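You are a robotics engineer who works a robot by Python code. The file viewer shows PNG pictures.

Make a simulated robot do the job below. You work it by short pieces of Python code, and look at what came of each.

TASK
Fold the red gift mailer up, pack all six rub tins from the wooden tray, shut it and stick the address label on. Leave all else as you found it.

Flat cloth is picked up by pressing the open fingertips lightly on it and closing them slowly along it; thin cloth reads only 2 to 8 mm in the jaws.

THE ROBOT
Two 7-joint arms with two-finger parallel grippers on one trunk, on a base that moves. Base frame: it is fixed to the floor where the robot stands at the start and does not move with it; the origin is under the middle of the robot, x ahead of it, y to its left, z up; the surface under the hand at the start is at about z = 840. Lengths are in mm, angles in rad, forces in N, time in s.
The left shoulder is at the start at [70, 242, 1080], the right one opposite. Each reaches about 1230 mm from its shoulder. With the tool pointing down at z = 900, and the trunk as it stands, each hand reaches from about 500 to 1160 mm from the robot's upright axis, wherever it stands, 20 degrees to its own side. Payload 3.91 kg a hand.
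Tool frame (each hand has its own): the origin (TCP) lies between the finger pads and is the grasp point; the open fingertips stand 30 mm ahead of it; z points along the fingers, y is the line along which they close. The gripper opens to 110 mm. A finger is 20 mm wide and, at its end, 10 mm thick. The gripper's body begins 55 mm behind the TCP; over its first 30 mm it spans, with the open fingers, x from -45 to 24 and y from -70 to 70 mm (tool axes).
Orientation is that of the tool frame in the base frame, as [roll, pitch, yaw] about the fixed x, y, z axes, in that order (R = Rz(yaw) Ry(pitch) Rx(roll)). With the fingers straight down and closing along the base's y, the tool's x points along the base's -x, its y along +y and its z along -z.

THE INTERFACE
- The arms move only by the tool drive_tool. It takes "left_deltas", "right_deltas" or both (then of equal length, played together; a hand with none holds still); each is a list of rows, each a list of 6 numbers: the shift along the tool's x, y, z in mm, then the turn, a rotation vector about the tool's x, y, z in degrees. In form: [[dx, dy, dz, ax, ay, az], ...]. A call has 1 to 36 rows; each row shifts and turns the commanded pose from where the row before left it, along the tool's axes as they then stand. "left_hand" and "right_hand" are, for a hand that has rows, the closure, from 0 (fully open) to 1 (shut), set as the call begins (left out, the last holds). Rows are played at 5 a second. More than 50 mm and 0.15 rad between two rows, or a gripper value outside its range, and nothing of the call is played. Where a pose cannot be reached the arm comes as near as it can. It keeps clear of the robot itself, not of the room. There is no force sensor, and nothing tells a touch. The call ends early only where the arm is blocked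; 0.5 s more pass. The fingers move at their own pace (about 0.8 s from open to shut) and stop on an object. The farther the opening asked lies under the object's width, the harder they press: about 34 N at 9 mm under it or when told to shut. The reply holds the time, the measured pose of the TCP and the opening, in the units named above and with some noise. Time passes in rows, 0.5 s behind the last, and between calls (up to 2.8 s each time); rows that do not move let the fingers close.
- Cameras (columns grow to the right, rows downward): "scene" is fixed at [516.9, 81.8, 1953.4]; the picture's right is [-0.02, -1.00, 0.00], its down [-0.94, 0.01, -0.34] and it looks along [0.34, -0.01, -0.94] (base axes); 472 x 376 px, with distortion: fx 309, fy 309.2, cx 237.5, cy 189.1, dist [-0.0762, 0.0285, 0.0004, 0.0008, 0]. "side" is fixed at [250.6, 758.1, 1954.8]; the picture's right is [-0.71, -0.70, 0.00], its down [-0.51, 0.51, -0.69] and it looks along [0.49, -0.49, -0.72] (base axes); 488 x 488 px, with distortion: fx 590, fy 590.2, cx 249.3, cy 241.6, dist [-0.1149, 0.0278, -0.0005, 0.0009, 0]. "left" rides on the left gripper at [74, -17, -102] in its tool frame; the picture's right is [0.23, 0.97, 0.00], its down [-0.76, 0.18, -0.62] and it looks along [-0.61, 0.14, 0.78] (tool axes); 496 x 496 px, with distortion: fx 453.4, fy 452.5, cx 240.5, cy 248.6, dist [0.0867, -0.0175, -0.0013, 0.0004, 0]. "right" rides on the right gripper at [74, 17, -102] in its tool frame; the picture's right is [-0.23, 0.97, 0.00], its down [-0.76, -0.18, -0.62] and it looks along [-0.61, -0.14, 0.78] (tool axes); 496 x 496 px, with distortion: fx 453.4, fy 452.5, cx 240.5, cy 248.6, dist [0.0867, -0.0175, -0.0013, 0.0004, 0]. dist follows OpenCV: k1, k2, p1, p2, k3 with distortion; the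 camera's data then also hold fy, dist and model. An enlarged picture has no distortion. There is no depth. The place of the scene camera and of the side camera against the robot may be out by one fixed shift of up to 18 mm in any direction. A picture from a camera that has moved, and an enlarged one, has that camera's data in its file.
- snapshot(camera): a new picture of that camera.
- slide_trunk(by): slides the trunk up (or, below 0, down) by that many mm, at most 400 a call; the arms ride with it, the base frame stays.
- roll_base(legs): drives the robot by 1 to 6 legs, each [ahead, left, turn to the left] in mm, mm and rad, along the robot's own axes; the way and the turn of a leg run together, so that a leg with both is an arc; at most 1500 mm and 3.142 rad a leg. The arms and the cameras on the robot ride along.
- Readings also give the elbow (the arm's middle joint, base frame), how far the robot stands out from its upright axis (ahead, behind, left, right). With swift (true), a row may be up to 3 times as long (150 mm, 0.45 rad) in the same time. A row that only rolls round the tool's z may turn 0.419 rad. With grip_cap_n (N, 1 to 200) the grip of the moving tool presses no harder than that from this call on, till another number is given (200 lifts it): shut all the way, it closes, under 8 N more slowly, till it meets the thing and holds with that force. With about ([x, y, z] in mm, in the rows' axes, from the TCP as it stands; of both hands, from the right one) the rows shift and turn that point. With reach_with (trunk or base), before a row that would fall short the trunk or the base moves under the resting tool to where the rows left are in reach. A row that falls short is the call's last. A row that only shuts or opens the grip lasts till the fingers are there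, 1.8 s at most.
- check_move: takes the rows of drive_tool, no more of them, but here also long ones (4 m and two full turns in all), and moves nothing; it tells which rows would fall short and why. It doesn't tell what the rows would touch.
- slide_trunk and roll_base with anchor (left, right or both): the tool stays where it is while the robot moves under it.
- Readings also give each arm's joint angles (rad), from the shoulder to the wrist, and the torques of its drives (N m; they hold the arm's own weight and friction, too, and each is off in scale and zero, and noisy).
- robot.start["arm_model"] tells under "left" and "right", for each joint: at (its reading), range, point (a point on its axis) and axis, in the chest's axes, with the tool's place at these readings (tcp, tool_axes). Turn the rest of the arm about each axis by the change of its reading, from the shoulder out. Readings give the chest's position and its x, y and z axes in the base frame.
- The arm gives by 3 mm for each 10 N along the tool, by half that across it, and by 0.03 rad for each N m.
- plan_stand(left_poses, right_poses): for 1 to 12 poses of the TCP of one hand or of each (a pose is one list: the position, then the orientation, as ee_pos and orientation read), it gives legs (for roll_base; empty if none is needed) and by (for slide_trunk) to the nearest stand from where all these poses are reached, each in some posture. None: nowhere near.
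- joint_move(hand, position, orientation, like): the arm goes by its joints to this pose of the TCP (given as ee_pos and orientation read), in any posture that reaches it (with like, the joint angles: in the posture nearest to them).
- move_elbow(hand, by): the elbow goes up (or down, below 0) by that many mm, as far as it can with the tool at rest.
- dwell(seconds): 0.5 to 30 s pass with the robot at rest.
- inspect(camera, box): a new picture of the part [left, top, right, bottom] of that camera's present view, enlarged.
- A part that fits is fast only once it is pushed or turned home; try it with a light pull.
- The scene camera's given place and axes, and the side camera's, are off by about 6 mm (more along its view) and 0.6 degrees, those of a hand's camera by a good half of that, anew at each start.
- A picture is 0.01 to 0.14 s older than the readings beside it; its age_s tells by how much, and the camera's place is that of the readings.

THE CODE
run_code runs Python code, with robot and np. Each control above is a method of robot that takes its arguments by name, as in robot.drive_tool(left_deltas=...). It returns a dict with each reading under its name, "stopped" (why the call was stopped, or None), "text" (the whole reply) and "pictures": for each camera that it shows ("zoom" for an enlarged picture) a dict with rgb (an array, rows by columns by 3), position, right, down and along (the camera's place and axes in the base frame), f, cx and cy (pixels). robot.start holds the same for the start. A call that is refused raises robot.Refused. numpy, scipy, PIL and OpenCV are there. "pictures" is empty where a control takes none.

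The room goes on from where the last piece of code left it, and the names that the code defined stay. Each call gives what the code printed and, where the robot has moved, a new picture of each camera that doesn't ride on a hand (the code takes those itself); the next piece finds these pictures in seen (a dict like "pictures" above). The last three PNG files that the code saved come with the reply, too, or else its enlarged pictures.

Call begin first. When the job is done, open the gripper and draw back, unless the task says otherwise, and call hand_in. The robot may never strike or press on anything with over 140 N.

Request:
begin()

```text
The code runs in /workdir/runs/start0.
t: 0.0
left_ee_pos: [531.2, 476.2, 1064.5]
left_orientation: [-3.141, -0.002, 3.14]
left_width: 109.8
left_joint angles: [0.97, 1.389, -0.506, 2.204, 1.77, -2.007, 0.803]
left_joint torques: [20.06, 24.17, 15.06, -3.5, 0.12, 0.34, 0.05]
left_elbow: [183.6, 771.0, 1040.4]
right_ee_pos: [726.6, -25.5, 1123.7]
right_orientation: [-3.14, 0.001, 3.14]
right_width: 110.1
right_joint angles: [1.583, 0.464, -1.121, 1.761, -1.475, 2.012, -1.82]
right_joint torques: [45.46, -2.75, 18.56, 1.68, 0.08, 0.15, -0.26]
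right_elbow: [569.0, -457.3, 1099.3]
trunk travel left (down, up): [-525.0, 415.0]
robot x, y, heading: [1.0, -1.0, -0.002]
stands out: [781.0, 270.0, 866.0, 542.0]
chest position: [9.5, 3.3, 1080.6]
chest axes: [[1.0, 0.0, -0.0083], [0.0, 1.0, -0.0031], [0.0083, 0.0031, 1.0]]
at 0 s; pictures: scene, side
```

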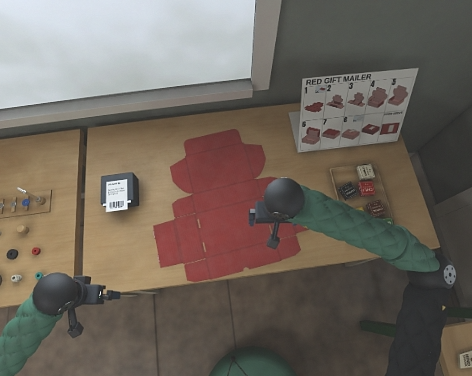

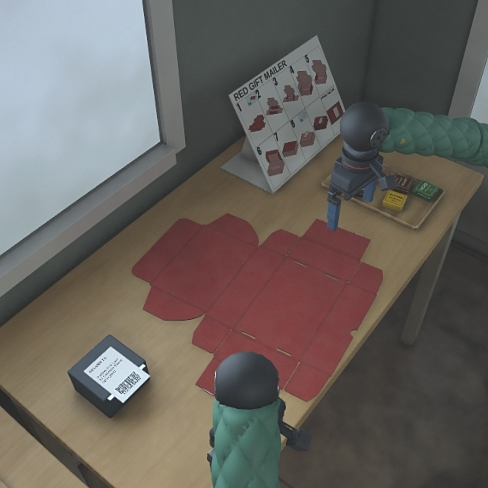

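```python
from PIL import Image
import cv2, json
def sv(pic,name,scale=1):
    im=Image.fromarray(np.asarray(pic['rgb']).astype(np.uint8))
    if scale!=1: im=im.resize((int(im.width*scale),int(im.height*scale)),Image.LANCZOS)
    im.save(name)
print(robot.start.keys())
print(robot.start['arm_model'])
r=robot.inspect(camera='scene',box=[290,60,425,160]); print(r['text']); sv(r['pictures']['zoom'],'a.png')
print({k:v for k,v in r['pictures']['zoom'].items() if k!='rgb'}, r['pictures']['zoom']['rgb'].shape)
r=robot.inspect(camera='side',box=[220,30,360,200]); sv(r['pictures']['zoom'],'b.png')
r=robot.inspect(camera='side',box=[120,190,400,420]); sv(r['pictures']['zoom'],'c.png')
```

```text
dict_keys(['stopped', 'text', 't', 'left_ee_pos', 'left_orientation', 'left_width', 'left_joint angles', 'left_joint torques', 'left_elbow', 'right_ee_pos', 'right_orientation', 'right_width', 'right_joint angles', 'right_joint torques', 'right_elbow', 'trunk travel left (down, up)', 'robot x, y, heading', 'stands out', 'chest position', 'chest axes', 'pictures', 'arm_model'])
{'left': {'at': [0.9711, 1.38963, -0.50615, 2.20487, 1.77029, -2.00695, 0.80233], 'range': [[-1.15192, 2.96706], [-0.40143, 2.56563], [-2.56563, 2.56563], [0.03491, 2.51327], [-2.86234, 2.86234], [-2.00713, 2.00713], [-3.00197, 3.00197]], 'point': [[61.0, 152.5, 1.7], [61.0, 239.1, 2.0], [85.2, 398.8, -13.8], [174.7, 768.0, -33.6], [298.1, 690.9, 42.0], [509.6, 468.7, 187.4], [510.5, 469.0, 132.4]], 'axis': [[0.0, -1.0, -0.0031], [0.5575, -0.0026, 0.8302], [-0.1496, -0.9839, 0.0974], [0.4439, -0.1549, -0.8826], [-0.6231, 0.6545, -0.4282], [-0.7192, -0.6947, -0.0153], [-0.0154, -0.006, 0.9999]], 'slides': [False, False, False, False, False, False, False], 'tcp': [512.6, 469.9, -2.6], 'tool_axes': [[-0.9999, 0.0005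, -0.0154], [0.0004, 1.0, 0.006], [0.0154, 0.006, -0.9999]]}, 'right': {'at': [1.58284, 0.46373, -1.12015, 1.76156, -1.47393, 2.01202, -1.82073], 'range': [[-1.15192, 2.96706], [-0.40143, 2.56563], [-2.56563, 2.56563], [0.03491, 2.51327], [-2.86234, 2.86234], [-2.00713, 2.00713], [-3.00197, 3.00197]], 'point': [[61.0, -159.2, 0.8], [61.0, -245.8, 0.5], [206.1, -318.4, 3.2], [559.2, -457.9, 26.2], [629.2, -329.0, 99.4], [702.9, -32.3, 247.0], [703.8, -32.0, 192.0]], 'axis': [[0.0, -1.0, -0.0031], [0.0204, 0.0031, -0.9998], [0.8942, -0.4474, 0.0168], [-0.2131, -0.3923, 0.8948], [0.217, 0.874, 0.4348], [-0.9688, 0.2476, -0.0141], [0.0158, 0.0049, -0.9999]], 'slides': [False, False, False, False, False, False, False], 'tcp': [705.9, -31.4, 57.0], 'tool_axes': [[-0.9999, 0.0002, -0.0158], [0.0001, 1.0, 0.0049], [0.0158, 0.0049, -0.9999]]}}
3.34 times; it has an f, cx and cy of its own
{'position': array([ 516.9,   81.8, 1953.4]), 'right': array([-0.0152, -0.9999,  0.    ]), 'down': array([-0.9394,  0.0143, -0.3425]), 'along': array([ 0.3425, -0.0052, -0.9395]), 'f': 1032.2, 'cx': -175.9, 'cy': 459.9, 'age_s': 0.039} (376, 472, 3)
at 0 s; pictures: a.png, b.png, c.png
```

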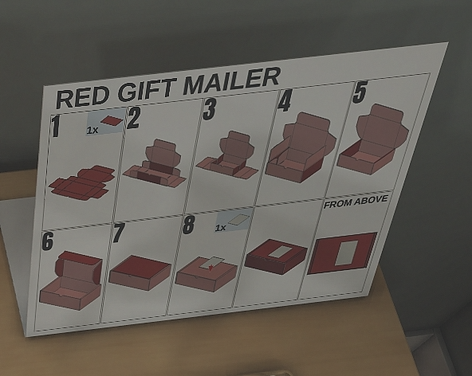

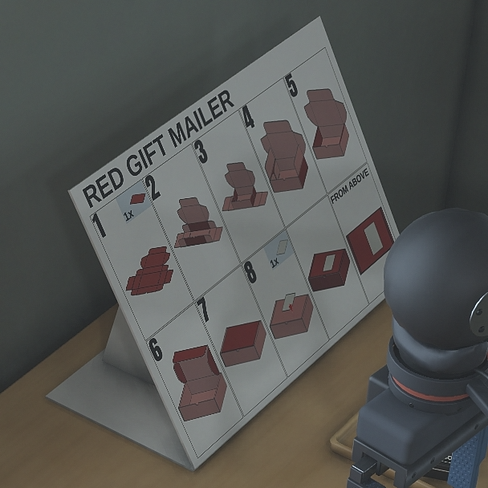

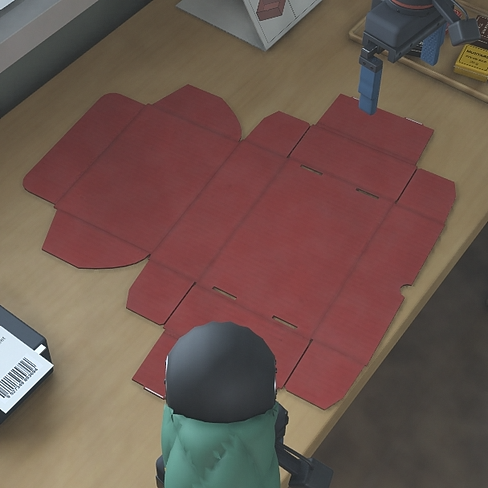

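```python
r=robot.inspect(camera='scene',box=[300,80,365,125]); sv(r['pictures']['zoom'],'a.png',2)
r=robot.inspect(camera='scene',box=[355,75,420,120]); sv(r['pictures']['zoom'],'b.png',2)
a=robot.snapshot(camera='left'); b=robot.snapshot(camera='right')
print({k:v for k,v in a['pictures']['left'].items() if k!='rgb'})
Image.fromarray(np.hstack([a['pictures']['left']['rgb'],b['pictures']['right']['rgb']])).save('c.png')
```

```text
{'position': array([ 455.6,  459.2, 1165.6]), 'right': array([-2.277e-01,  9.737e-01, -4.000e-04]), 'down': array([0.7618, 0.1785, 0.6227]), 'along': array([ 0.6065,  0.1415, -0.7824]), 'f': 453.4, 'cx': 240.5, 'cy': 248.6, 'fy': 452.5, 'dist': array([ 0.0867, -0.0175, -0.0013,  0.0004,  0.    ]), 'model': 'radial', 'age_s': 0.035}
at 0 s; pictures: a.png, b.png, c.png
```

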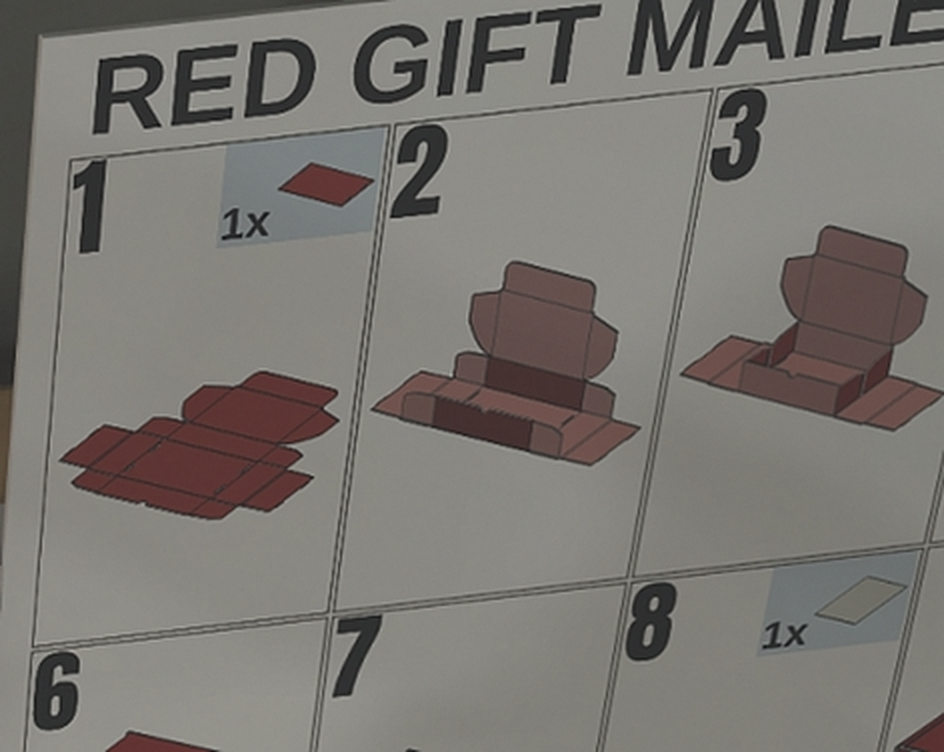

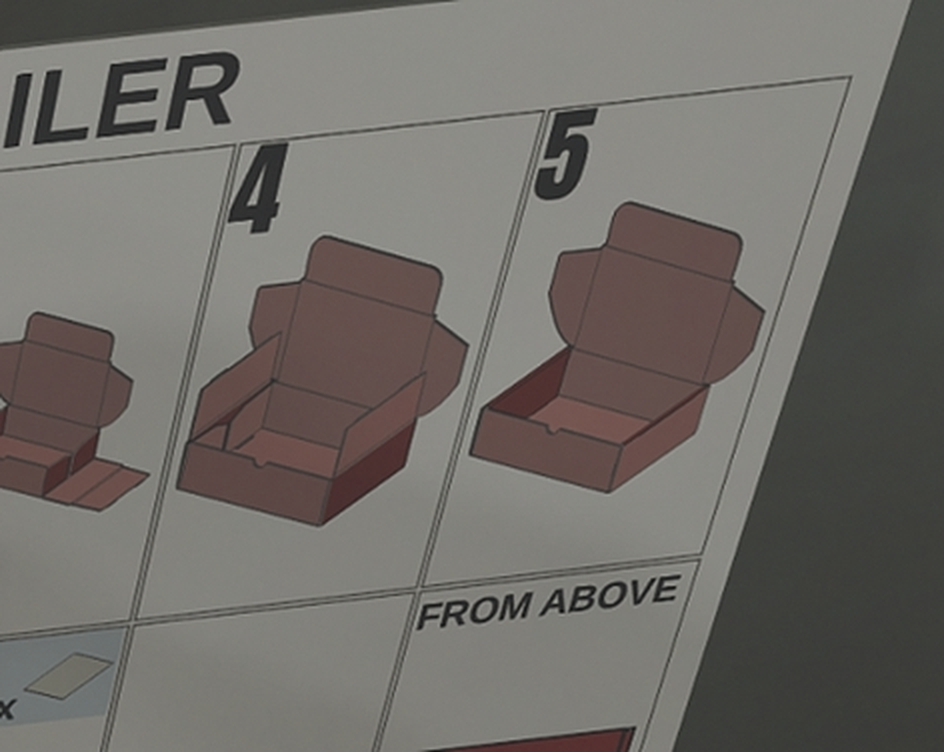

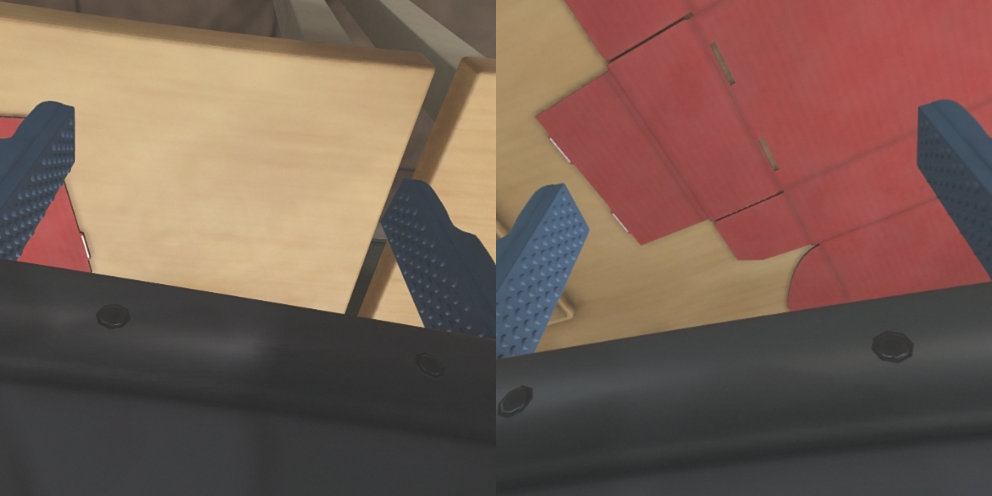

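```python
r=robot.inspect(camera='scene',box=[295,108,360,155]); sv(r['pictures']['zoom'],'a.png',2)
r=robot.inspect(camera='scene',box=[345,103,410,150]); sv(r['pictures']['zoom'],'b.png',2)
r=robot.inspect(camera='scene',box=[320,155,400,225]); A=r['pictures']['zoom']['rgb']
r=robot.inspect(camera='scene',box=[80,160,160,225]); B=r['pictures']['zoom']['rgb']
r=robot.inspect(camera='side',box=[360,150,450,240]); C=r['pictures']['zoom']['rgb']
r=robot.inspect(camera='side',box=[65,330,155,420]); D=r['pictures']['zoom']['rgb']
def grid(ims,cols=2):
    h=max(i.shape[0] for i in ims); w=max(i.shape[1] for i in ims)
    rows=(len(ims)+cols-1)//cols
    G=np.zeros((h*rows,w*cols,3),np.uint8)
    for k,i in enumerate(ims): G[(k//cols)*h:(k//cols)*h+i.shape[0],(k%cols)*w:(k%cols)*w+i.shape[1]]=i
    return G
Image.fromarray(grid([A,B,C,D])).save('c.png')
```

```text
at 0 s; pictures: a.png, b.png, c.png
```

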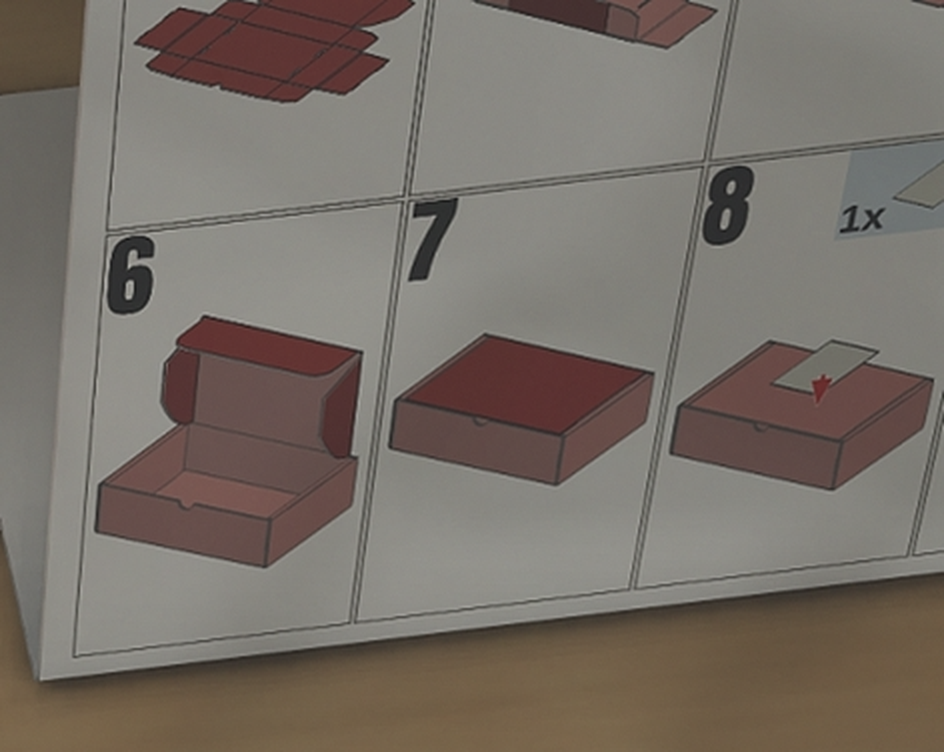

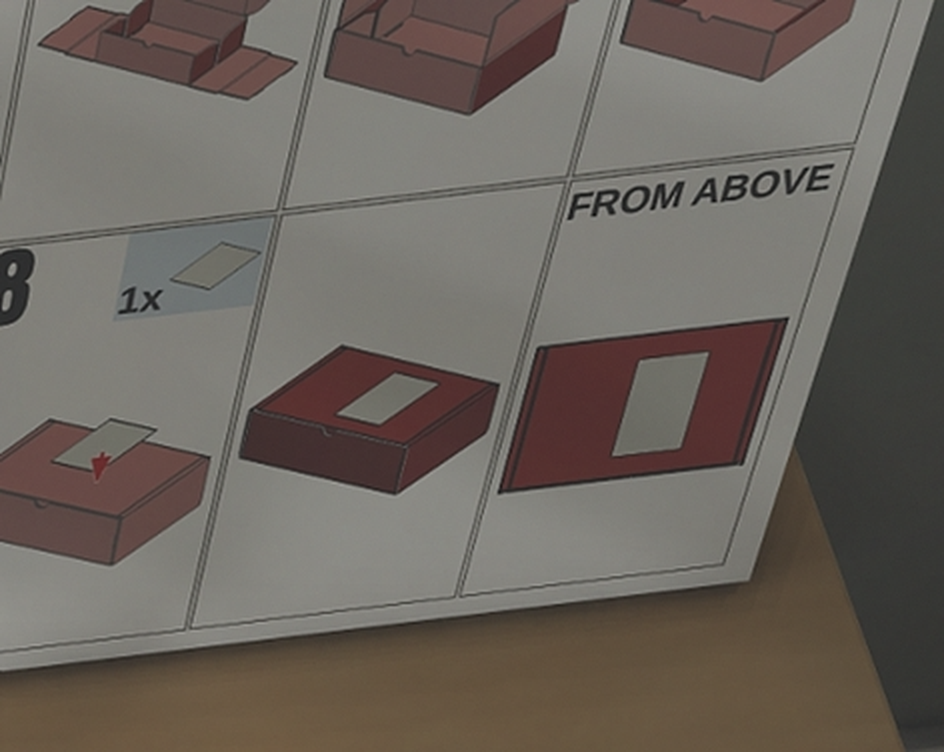

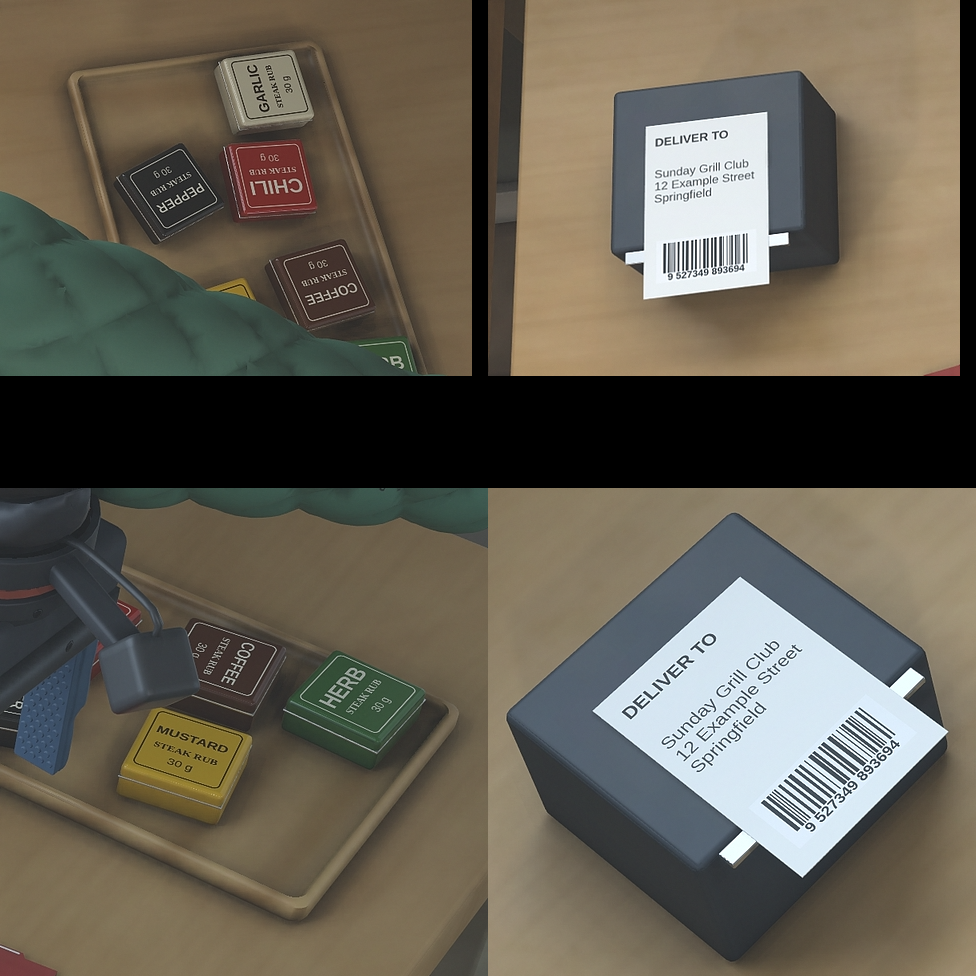

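```python
lib = r'''
import numpy as np, cv2
from PIL import Image, ImageDraw
from scipy.spatial.transform import Rotation as Rot, Slerp
np.set_printoptions(precision=1,suppress=True,linewidth=150)
A_=lambda *a: np.array(a[0] if len(a)==1 else a,float)
def unit(v): v=np.array(v,float); return v/np.linalg.norm(v)
def camK(p):
    K=np.array([[p['f'],0,p['cx']],[0,p.get('fy',p['f']),p['cy']],[0,0,1.]])
    d=np.array(p['dist'],float) if 'dist' in p and p['dist'] is not None else np.zeros(5)
    Rm=np.array([p['right'],p['down'],p['along']],float)
    return K,d,Rm,np.array(p['position'],float)
def proj(p,X):
    K,d,Rm,c=camK(p); X=np.atleast_2d(np.array(X,float)); Y=(X-c)@Rm.T
    x=Y[:,0]/Y[:,2]; y=Y[:,1]/Y[:,2]; r2=x*x+y*y
    k=1+d[0]*r2+d[1]*r2*r2+d[4]*r2**3
    xd=x*k+2*d[2]*x*y+d[3]*(r2+2*x*x); yd=y*k+d[2]*(r2+2*y*y)+2*d[3]*x*y
    uv=np.stack([K[0,0]*xd+K[0,2],K[1,1]*yd+K[1,2]],1)
    uv[(Y[:,2]<=1)|(r2>2.5)]=-1e4
    return uv
def ray(p,uv):
    K,d,Rm,c=camK(p); uv=np.array(uv,float).reshape(-1,1,2)
    n=cv2.undistortPoints(uv,K,d).reshape(-1,2)
    D=np.c_[n,np.ones(len(n))]@Rm
    return c,D/np.linalg.norm(D,axis=1)[:,None]
def onz(p,uv,z):
    c,D=ray(p,uv); return c+D*((z-c[2])/D[:,2])[:,None]
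def onplane(p,uv,p0,n):
    c,D=ray(p,uv); n=np.array(n,float); return c+D*(((np.array(p0)-c)@n)/(D@n))[:,None]
def tri(obs):
    M=np.zeros((3,3)); b=np.zeros(3); L=[]
    for p,uv in obs:
        c,D=ray(p,uv); d=D[0]; P=np.eye(3)-np.outer(d,d); M+=P; b+=P@c; L.append((P,c))
    X=np.linalg.solve(M,b); return X,[round(float(np.linalg.norm(P@(X-c))),1) for P,c in L]
def ortho(p,z,x0,x1,y0,y1,s=1.0,T=None,gridstep=50):
    # picture: up = +x, left = +y.  T: function local->world
    xs=np.arange(x1,x0,-1/s); ys=np.arange(y1,y0,-1/s)
    Y,X=np.meshgrid(ys,xs); P=np.stack([X.ravel(),Y.ravel(),np.full(X.size,float(z))],1)
    if T is not None: P=T(P)
    uv=proj(p,P).astype(np.float32).reshape(X.shape+(2,))
    im=cv2.remap(np.asarray(p['rgb']).astype(np.uint8),uv[...,0],uv[...,1],cv2.INTER_CUBIC)
    if gridstep:
        for x in np.arange(np.ceil(x0/gridstep)*gridstep,x1+.1,gridstep):
            r=int(round((x1-x)*s)); cv2.putText(im,str(int(x)),(2,r+4),0,.38,(255,255,0),1)
            for y in np.arange(np.ceil(y0/gridstep)*gridstep,y1+.1,gridstep):
                c=int(round((y1-y)*s)); cv2.drawMarker(im,(c,r),(0,255,255),cv2.MARKER_CROSS,5,1)
        for y in np.arange(np.ceil(y0/gridstep)*gridstep,y1+.1,gridstep):
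            c=int(round((y1-y)*s)); cv2.putText(im,str(int(y)),(c-12,12),0,.38,(255,255,0),1)
    return im
def grid(ims,cols=2):
    h=max(i.shape[0] for i in ims); w=max(i.shape[1] for i in ims)
    rows=(len(ims)+cols-1)//cols
    G=np.zeros((h*rows,w*cols,3),np.uint8)
    for k,i in enumerate(ims): G[(k//cols)*h:(k//cols)*h+i.shape[0],(k%cols)*w:(k%cols)*w+i.shape[1]]=i
    return G
def save(im,name,s=1):
    if isinstance(im,dict): im=im['rgb']
    im=Image.fromarray(np.asarray(im).astype(np.uint8))
    if s!=1: im=im.resize((int(im.width*s),int(im.height*s)),Image.LANCZOS)
    im.save(name)
def snap(c): return robot.snapshot(camera=c)['pictures'][c]
def zoom(c,box): return robot.inspect(camera=c,box=[int(round(b)) for b in box])['pictures']['zoom']
'''
open('lib1.py','w').write(lib); exec(lib)
sc=snap('scene'); sd=snap('side')
save(ortho(sc,840,450,1350,-700,800,0.75,gridstep=100),'a.png')
save(ortho(sd,840,450,1350,-700,800,0.75,gridstep=100),'b.png')
```

```text
at 0 s; pictures: a.png, b.png
```

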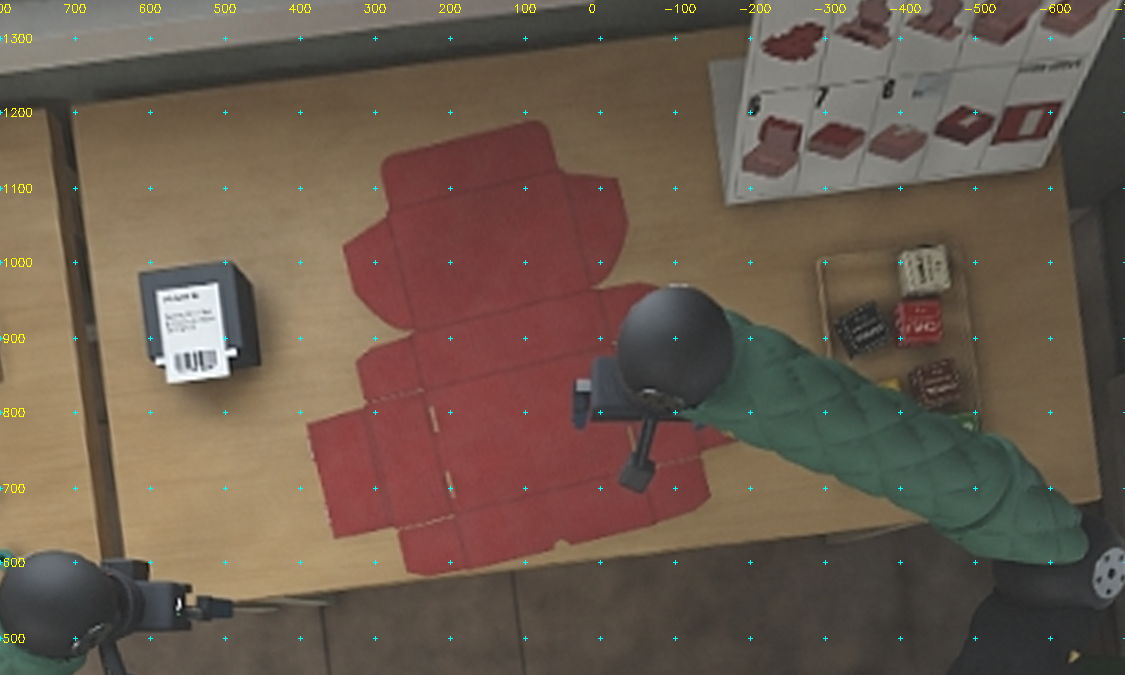

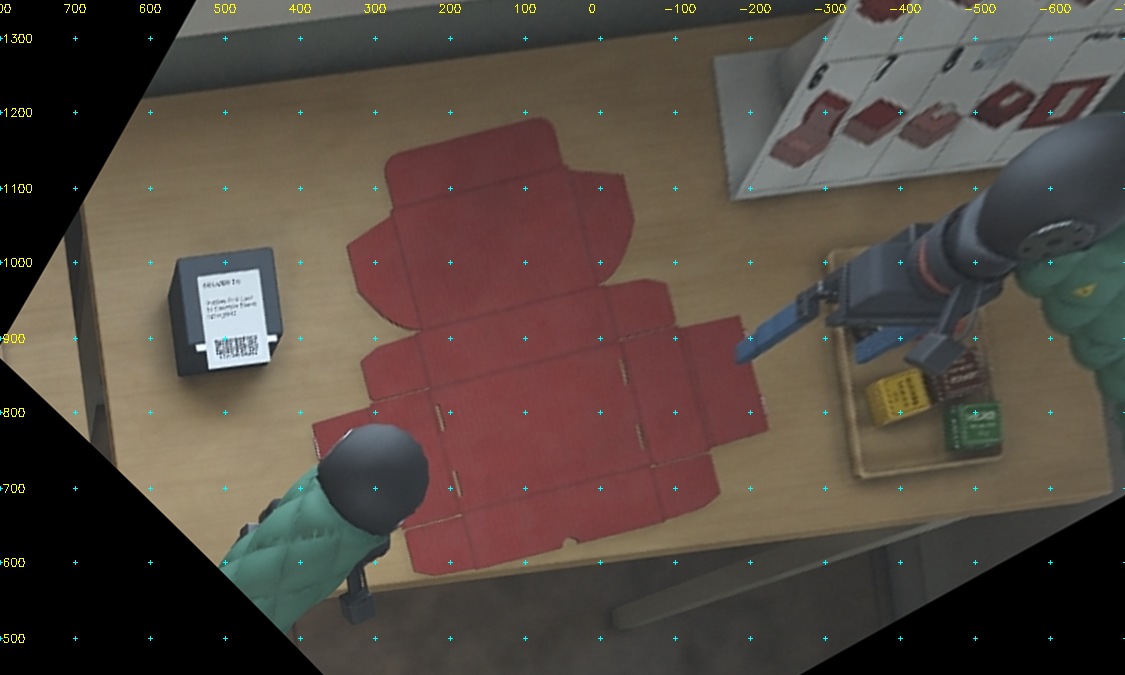

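```python
lib2 = r'''
def Rof(o): return Rot.from_euler('xyz',o).as_matrix()
def rpy(R): return Rot.from_matrix(R).as_euler('xyz')
def Rax(a,deg): return Rot.from_rotvec(unit(a)*np.radians(deg)).as_matrix()
def Rz(d): return Rax([0,0,1],d)
def Rzy(z,y):
    z=unit(z); y=np.array(y,float); y=unit(y-z*(y@z)); return np.stack([np.cross(y,z),y,z],1)
def Rzx(z,x):
    z=unit(z); x=np.array(x,float); x=unit(x-z*(x@z)); return np.stack([x,np.cross(z,x),z],1)
DOWN=np.diag([-1.,1,-1])
HN={'L':'left','R':'right'}
def meas(h): return np.array(ST['last'][HN[h]+'_ee_pos'],float),Rof(ST['last'][HN[h]+'_orientation'])
def sync(hs='LR'):
    for h in hs: CMD[h]=meas(h)
def note(r):
    ST['last']=r; return r
def err(h):
    p,R=meas(h); pc,Rc=CMD[h]
    return p-pc, np.degrees(Rot.from_matrix(R@Rc.T).as_rotvec())
def status(hs='LR'):
    r=ST['last']
    for h in hs:
        n=HN[h]; e,a=err(h)
        print(h,'t=%.0f'%r['t'],'p',np.array(r[n+'_ee_pos']),'err',e,a,'w',r[n+'_width'],'q',[round(x,2) for x in r[n+'_joint angles']],'elb',np.array(r[n+'_elbow']).round())
def dense(start,wps,step=30,astep=7):
    out=[]; p0,R0=start
    for w in wps:
        p1=p0 if w[0] is None else np.array(w[0],float); R1=R0 if (len(w)<2 or w[1] is None) else w[1]
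        rv=Rot.from_matrix(R0.T@R1).as_rotvec()
        st=w[2] if len(w)>2 else step
        n=max(1,int(np.ceil(np.linalg.norm(p1-p0)/st-1e-6)),int(np.ceil(np.degrees(np.linalg.norm(rv))/astep-1e-6)))
        for k in range(1,n+1): out.append((p0+(p1-p0)*k/n,R0@Rot.from_rotvec(rv*k/n).as_matrix()))
        p0,R0=p1,R1
    return out
def torows(start,poses):
    rows=[]; p0,R0=start
    for p,R in poses:
        rows.append([float(x) for x in np.r_[R0.T@(p-p0),np.degrees(Rot.from_matrix(R0.T@R).as_rotvec())]]); p0,R0=p,R
    return rows
class Stop(Exception): pass
def play(L=None,R=None,gL=None,gR=None,cap=None,quiet=False,strict=True,**kw):
    P={h:list(v) for h,v in (('L',L),('R',R)) if v is not None}
    G={'L':gL,'R':gR}
    for h in 'LR':
        if G[h] is not None and h not in P: P[h]=[CMD[h]]
    n=max(len(v) for v in P.values())
    for h in P: P[h]+= [P[h][-1]]*(n-len(P[h]))
    for i in range(0,n,36):
        a=dict(kw)
        for h in P:
            a[HN[h]+'_deltas']=torows(CMD[h],P[h][i:i+36])
            if G[h] is not None and i==0: a[HN[h]+'_hand']=float(G[h])
        if cap is not None: a['grip_cap_n']=cap
        r=note(robot.drive_tool(**a))
        for h in P: CMD[h]=P[h][min(i+35,n-1)]
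        if r['stopped']:
            print('STOPPED',r['stopped']); print(r['text'][:700]); status(); sync(''.join(P))
            if strict: raise Stop(r['stopped'])
            return r
    if not quiet: status(''.join(P))
    return r
def go(h,wps,g=None,step=30,astep=7,**kw):
    if isinstance(wps,tuple): wps=[wps]
    return play(**{h:dense(CMD[h],wps,step,astep),'g'+h:g},**kw)
def go2(wl,wr,gL=None,gR=None,step=30,astep=7,**kw):
    if isinstance(wl,tuple): wl=[wl]
    if isinstance(wr,tuple): wr=[wr]
    return play(L=dense(CMD['L'],wl,step,astep),R=dense(CMD['R'],wr,step,astep),gL=gL,gR=gR,**kw)
def grip(h,g,**kw): return play(**{'g'+h:g},**kw)
def W(w): return float(np.clip(1-w/110.,0,1))
def chk(h,wps,step=45,astep=8):
    if isinstance(wps,tuple): wps=[wps]
    poses=dense(CMD[h],wps,1e4,80)
    r=robot.check_move(**{HN[h]+'_deltas':torows(CMD[h],poses)}); print(r['text']); return r
def trunk(by,**kw):
    r=note(robot.slide_trunk(by=by,**kw))
    if r['stopped']: print(r['stopped'])
    sync(); status(); print(r['chest position'],r['trunk travel left (down, up)']); return r
'''
open('lib2.py','w').write(lib2); ST={'last':robot.start}; CMD={}; exec(lib2); sync()
trunk(200)
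print(ST['last']['text'])
go('R',(A_(700,-300,1200),DOWN))
print(ST['last']['text'])
```

```text
L t=3 p [ 531.1  476.8 1263.6] err [0. 0. 0.] [0. 0. 0.] w 109.8 q [0.99, 1.39, -0.52, 2.2, 1.78, -2.0, 0.8] elb [ 181.  777. 1244.]
R t=3 p [ 725.3  -24.8 1322. ] err [0. 0. 0.] [0. 0. 0.] w 110.1 q [1.58, 0.46, -1.12, 1.76, -1.47, 2.02, -1.82] elb [ 569. -456. 1300.]
[11.5, 3.3, 1278.1] [-725.0, 215.0]
t: 3.0
left_ee_pos: [531.1, 476.8, 1263.6]
left_orientation: [-3.139, -0.004, 3.14]
left_width: 109.8
left_joint angles: [0.99, 1.393, -0.524, 2.204, 1.777, -2.005, 0.803]
left_joint torques: [20.36, 24.43, 15.58, -3.47, 0.17, 0.32, 0.04]
left_elbow: [180.6, 776.9, 1243.5]
right_ee_pos: [725.3, -24.8, 1322.0]
right_orientation: [-3.138, -0.001, 3.14]
right_width: 110.1
right_joint angles: [1.583, 0.463, -1.117, 1.763, -1.471, 2.018, -1.817]
right_joint torques: [44.83, -2.75, 18.42, 2.06, 0.14, -0.05, 0.08]
right_elbow: [569.0, -455.5, 1300.3]
trunk travel left (down, up): [-725.0, 215.0]
robot x, y, heading: [1.0, -1.0, -0.002]
stands out: [781.0, 270.0, 867.0, 540.0]
chest position: [11.5, 3.3, 1278.1]
chest axes: [[1.0, -0.0001, -0.0087], [0.0, 1.0, -0.0032], [0.0087, 0.0032, 1.0]]
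R t=6 p [ 698.6 -300.4 1202.3] err [-1.4 -0.4  2.3] [-0.1  0.1 -0.1] w 110.1 q [1.68, 1.03, -1.47, 1.98, -1.45, 1.72, -2.17] elb [ 376. -687. 1320.]
t: 6.2
left_ee_pos: [529.7, 476.4, 1265.2]
left_orientation: [-3.141, -0.002, 3.14]
left_width: 109.8
left_joint angles: [0.941, 1.393, -0.485, 2.204, 1.766, -2.0, 0.796]
left_joint torques: [19.48, 26.03, 15.49, -3.62, 0.1, 0.32, 0.0]
left_elbow: [180.1, 771.3, 1243.2]
right_ee_pos: [698.6, -300.4, 1202.3]
right_orientation: [-3.14, -0.001, 3.14]
right_width: 110.1
right_joint angles: [1.676, 1.03, -1.473, 1.984, -1.45, 1.719, -2.175]
right_joint torques: [35.18, -7.17, 18.87, -0.21, 0.05, -0.04, -0.03]
right_elbow: [376.2, -686.8, 1320.0]
right joints allow a turn about the tool's z of: [5.236, -0.698]
trunk travel left (down, up): [-725.0, 215.0]
robot x, y, heading: [1.0, -1.0, -0.002]
stands out: [758.0, 270.0, 864.0, 771.0]
chest position: [7.9, 0.4, 1283.1]
chest axes: [[1.0, -0.0001, -0.0072], [0.0001, 1.0, -0.0009], [0.0072, 0.0008, 1.0]]
at 6 s; pictures: scene, side
```

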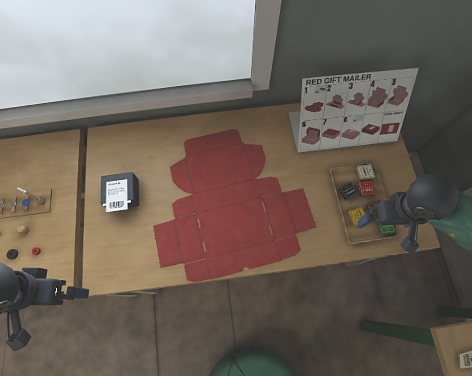

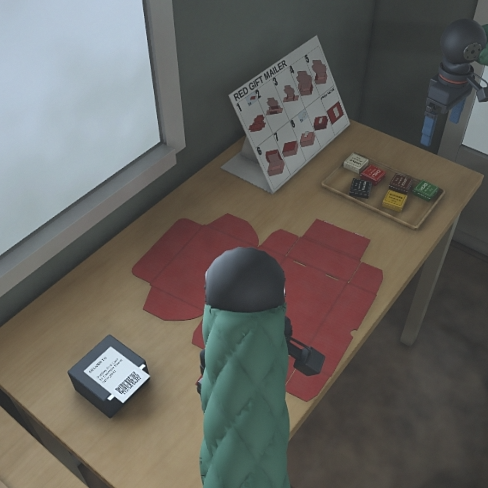

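```python
go('L',(A_(620,600,1120),DOWN))
zs=zoom('scene',[145,120,325,290]); zd=zoom('side',[120,190,400,420])
TH=13.0; O=A_(785,92,0)
def Tw(P,O_=None,th=None):
    P=np.array(P,float); return P@Rz(-(TH if th is None else th)).T*1+(O if O_ is None else O_)
TH=-13.0
def Tw(P): return np.array(P,float)@Rz(TH).T+O
TH=13.0
save(ortho(zs,842,-200,430,-330,330,1.5,T=Tw),'a.png')
save(ortho(zd,842,-200,430,-330,330,1.5,T=Tw),'b.png')
```

```text
L t=9 p [ 619.4  599.2 1123.2] err [-0.6 -0.8  3.2] [ 0.3 -0.1 -0.1] w 109.8 q [0.81, 1.46, -0.68, 1.95, 1.54, -1.71, 0.45] elb [ 148.  778. 1246.]
at 9 s; pictures: scene, side, a.png, b.png
```

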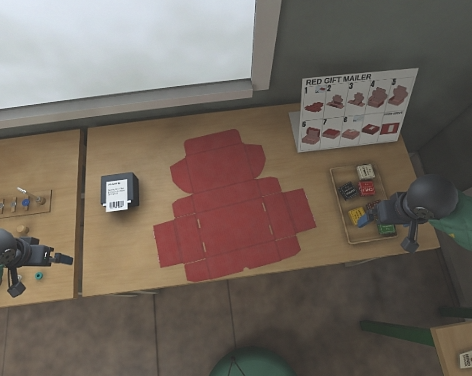

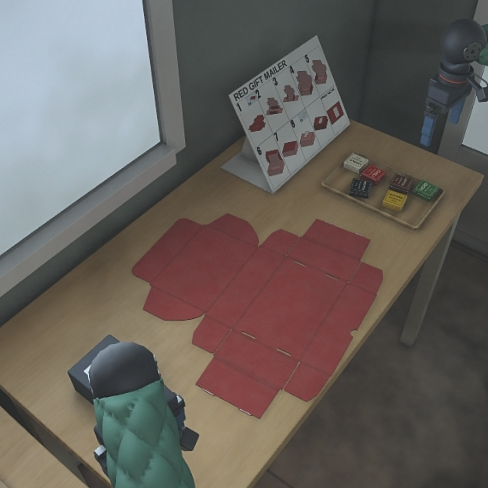

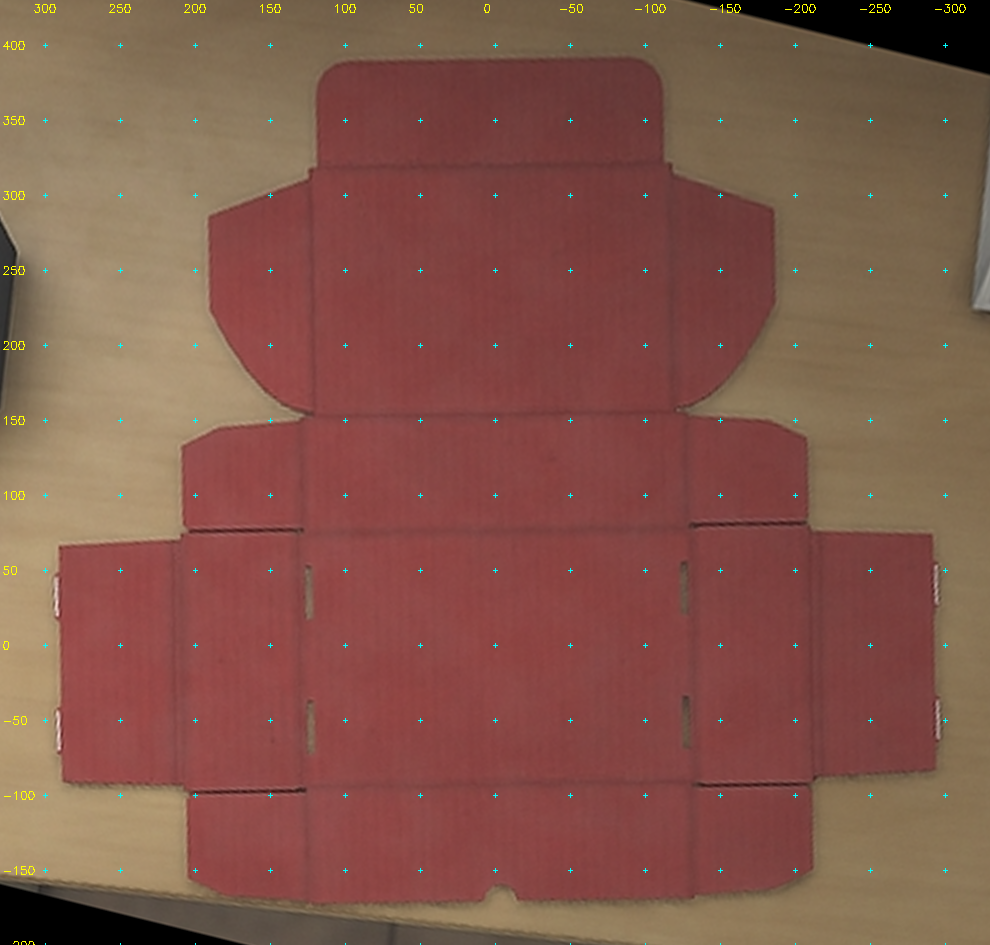

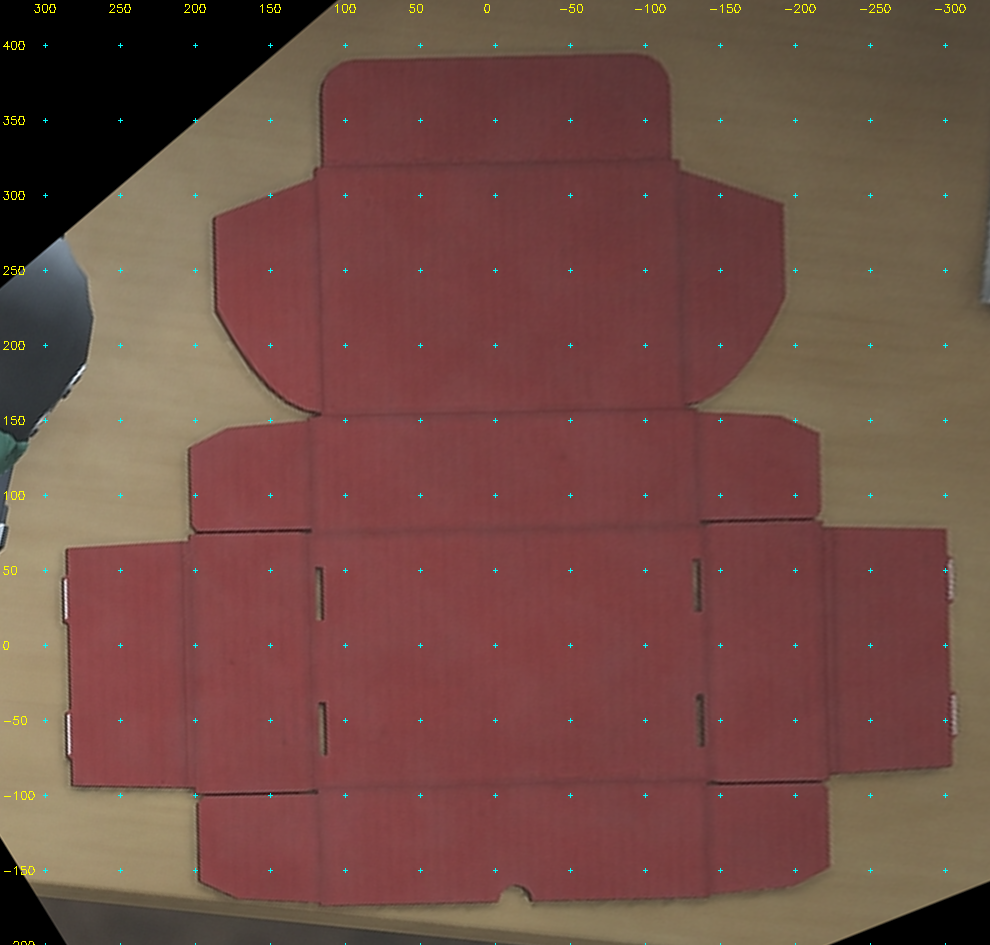

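```python
V=[]
def rec(h):
    r=robot.snapshot(camera=HN[h]); p=dict(r['pictures'][HN[h]]); 
    p['h']=h
    if HN[h]+'_ee_pos' in r: p['tcp']=np.array(r[HN[h]+'_ee_pos']); p['R']=Rof(r[HN[h]+'_orientation'])
    else: p['tcp'],p['R']=meas(h)
    V.append(p); return p
print(robot.snapshot(camera='left').keys())
for pos,yaw in [((680,-40,1150),13),((720,60,1050),40),((700,120,1150),-15),((760,-60,1000),13)]:
    go('R',(A_(pos),Rz(yaw)@DOWN)); rec('R')
go('R',(A_(680,-300,1120),Rz(13)@DOWN))
save(grid([v['rgb'] for v in V]),'a.png')
```

```text
dict_keys(['stopped', 'text', 'taken', 'pictures'])
R t=11 p [ 677.4  -38.7 1153.3] err [-2.6  1.3  3.3] [0.2 0.1 0. ] w 110.1 q [1.63, 0.62, -1.51, 1.98, -1.5, 1.63, -2.0] elb [ 532. -524. 1313.]
R t=13 p [ 719.1   60.5 1054.3] err [-0.9  0.5  4.3] [ 0.1  0.1 -0.2] w 110.1 q [1.53, 0.42, -1.58, 1.8, -1.62, 1.54, -2.45] elb [ 579. -429. 1263.]
R t=15 p [ 699.8  119.5 1153.2] err [-0.2 -0.5  3.2] [0.1 0.1 0.2] w 110.1 q [1.64, 0.32, -1.52, 1.77, -1.5, 1.63, -1.43] elb [ 593. -378. 1317.]
R t=18 p [ 759.4  -58.9 1003.2] err [-0.6  1.1  3.2] [ 0.2  0.1 -0. ] w 110.1 q [1.5, 0.59, -1.62, 1.8, -1.66, 1.48, -2.16] elb [ 533. -513. 1241.]
R t=20 p [ 677.1 -299.3 1121.8] err [-2.9  0.7  1.8] [ 0.3  0.  -0. ] w 110.1 q [1.61, 1.07, -1.54, 2.05, -1.52, 1.61, -2.38] elb [ 364. -698. 1289.]
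at 20 s; pictures: scene, side, a.png
```

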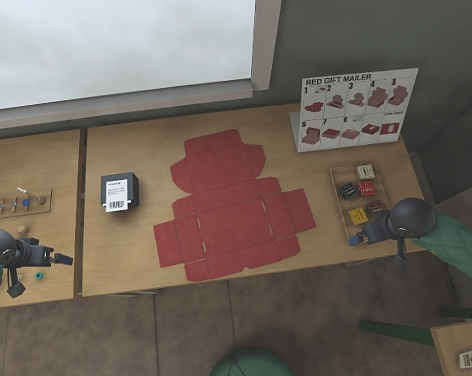

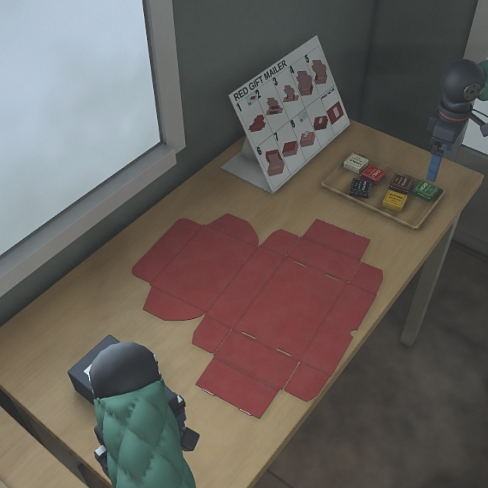

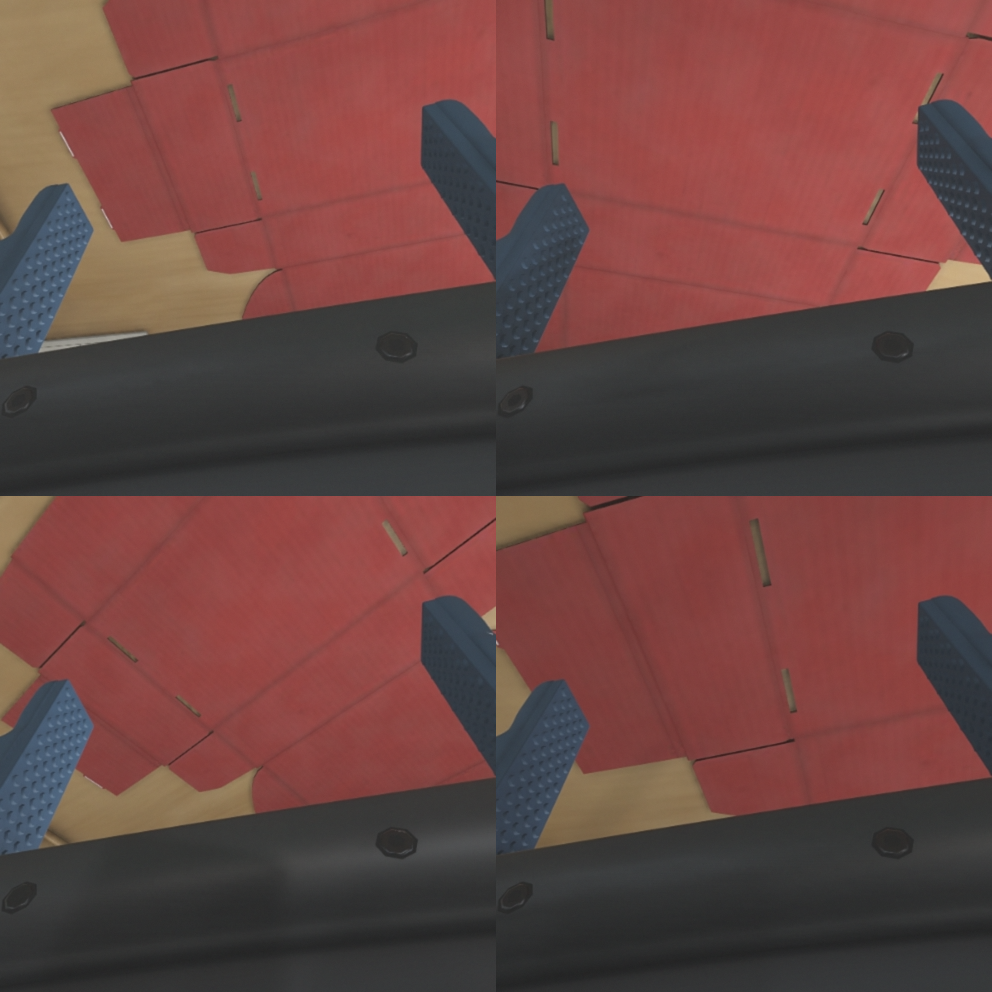

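```python
def trim(h,k=1.0):
    e,a=err(h); CMD[h]=(CMD[h][0]+k*e,CMD[h][1])
CMD['R']=(CMD['R'][0]+A_(-1.3,0.6,3.1),CMD['R'][1]); CMD['L']=(CMD['L'][0]+A_(-0.6,-0.8,3.0),CMD['L'][1])
for pos,yaw,tilt in [((660,220,1150),13,0),((720,120,1050),-20,0),((690,60,1150),45,0),((700,240,1000),13,0),((860,130,1150),13,15)]:
    go('L',(A_(pos),Rz(yaw)@Rax([0,1,0],tilt)@DOWN)); rec('L')
go('L',(A_(620,600,1120),DOWN))
for pos,yaw,tilt in [((860,130,1150),13,15),((780,0,1100),70,15)]:
    go('R',(A_(pos),Rz(yaw)@Rax([0,1,0],tilt)@DOWN)); rec('R')
go('R',(A_(680,-300,1120),Rz(13)@DOWN))
save(grid([v['rgb'] for v in V[4:]],3),'a.png')
save(grid([ortho(v,842,-200,430,-330,330,0.6,T=Tw) for v in V],4),'b.png')
```

```text
L t=24 p [ 659.2  219.7 1149. ] err [-0.8 -0.3 -1. ] [ 0.4 -0.1 -0.3] w 109.8 q [1.38, 0.92, -1.2, 2.1, 1.56, -1.81, 1.39] elb [ 424.  652. 1225.]
L t=26 p [ 720.2  120.  1050.2] err [0.2 0.  0.2] [0.5 0.  0.1] w 109.8 q [1.31, 0.71, -1.32, 1.94, 1.41, -1.72, 0.85] elb [ 492.  567. 1180.]
L t=28 p [ 689.4   60.4 1147.4] err [-0.6  0.4 -2.6] [ 0.1 -0.3  0.2] w 109.8 q [1.48, 0.63, -1.35, 1.98, 1.56, -1.75, 2.13] elb [ 528.  531. 1251.]
L t=31 p [698.6 240.4 999.4] err [-1.4  0.4 -0.6] [-0.  -0.4 -0. ] w 109.8 q [1.33, 0.94, -1.44, 2.0, 1.4, -1.56, 1.28] elb [ 411.  658. 1201.]
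L t=34 p [ 859.8  129.8 1149.8] err [-0.2 -0.2 -0.2] [ 0.4 -0.2 -0. ] w 109.8 q [1.54, 0.56, -1.42, 1.44, 1.75, -1.81, 1.15] elb [ 551.  501. 1282.]
L t=38 p [ 617.5  600.6 1119.5] err [-2.5  0.6 -0.5] [-0.1 -0.1  0.1] w 109.8 q [1.39, 1.5, -1.32, 1.95, 1.58, -1.63, 0.45] elb [ 144.  781. 1282.]
R t=42 p [ 860.1  130.9 1150.2] err [0.1 0.9 0.2] [0.1 0.1 0.1] w 110.1 q [1.62, 0.13, -1.54, 1.16, -1.35, 1.8, -2.31] elb [ 607. -275. 1314.]
R t=45 p [ 791.4   22.2 1107.3] err [11.4 22.2  7.3] [ 0.1 -0.3 -9.3] w 110.1 q [1.53, 0.35, -1.49, 1.56, -1.58, 1.89, -2.99] elb [ 592. -397. 1264.]
R t=48 p [ 643.7 -261.1 1126.1] err [-36.3  38.9   6.1] [ 0.4 -0.  -9.1] w 110.1 q [1.6, 1.04, -1.53, 2.14, -1.53, 1.61, -2.11] elb [ 374. -692. 1292.]
at 48 s; pictures: scene, side, a.png, b.png
```

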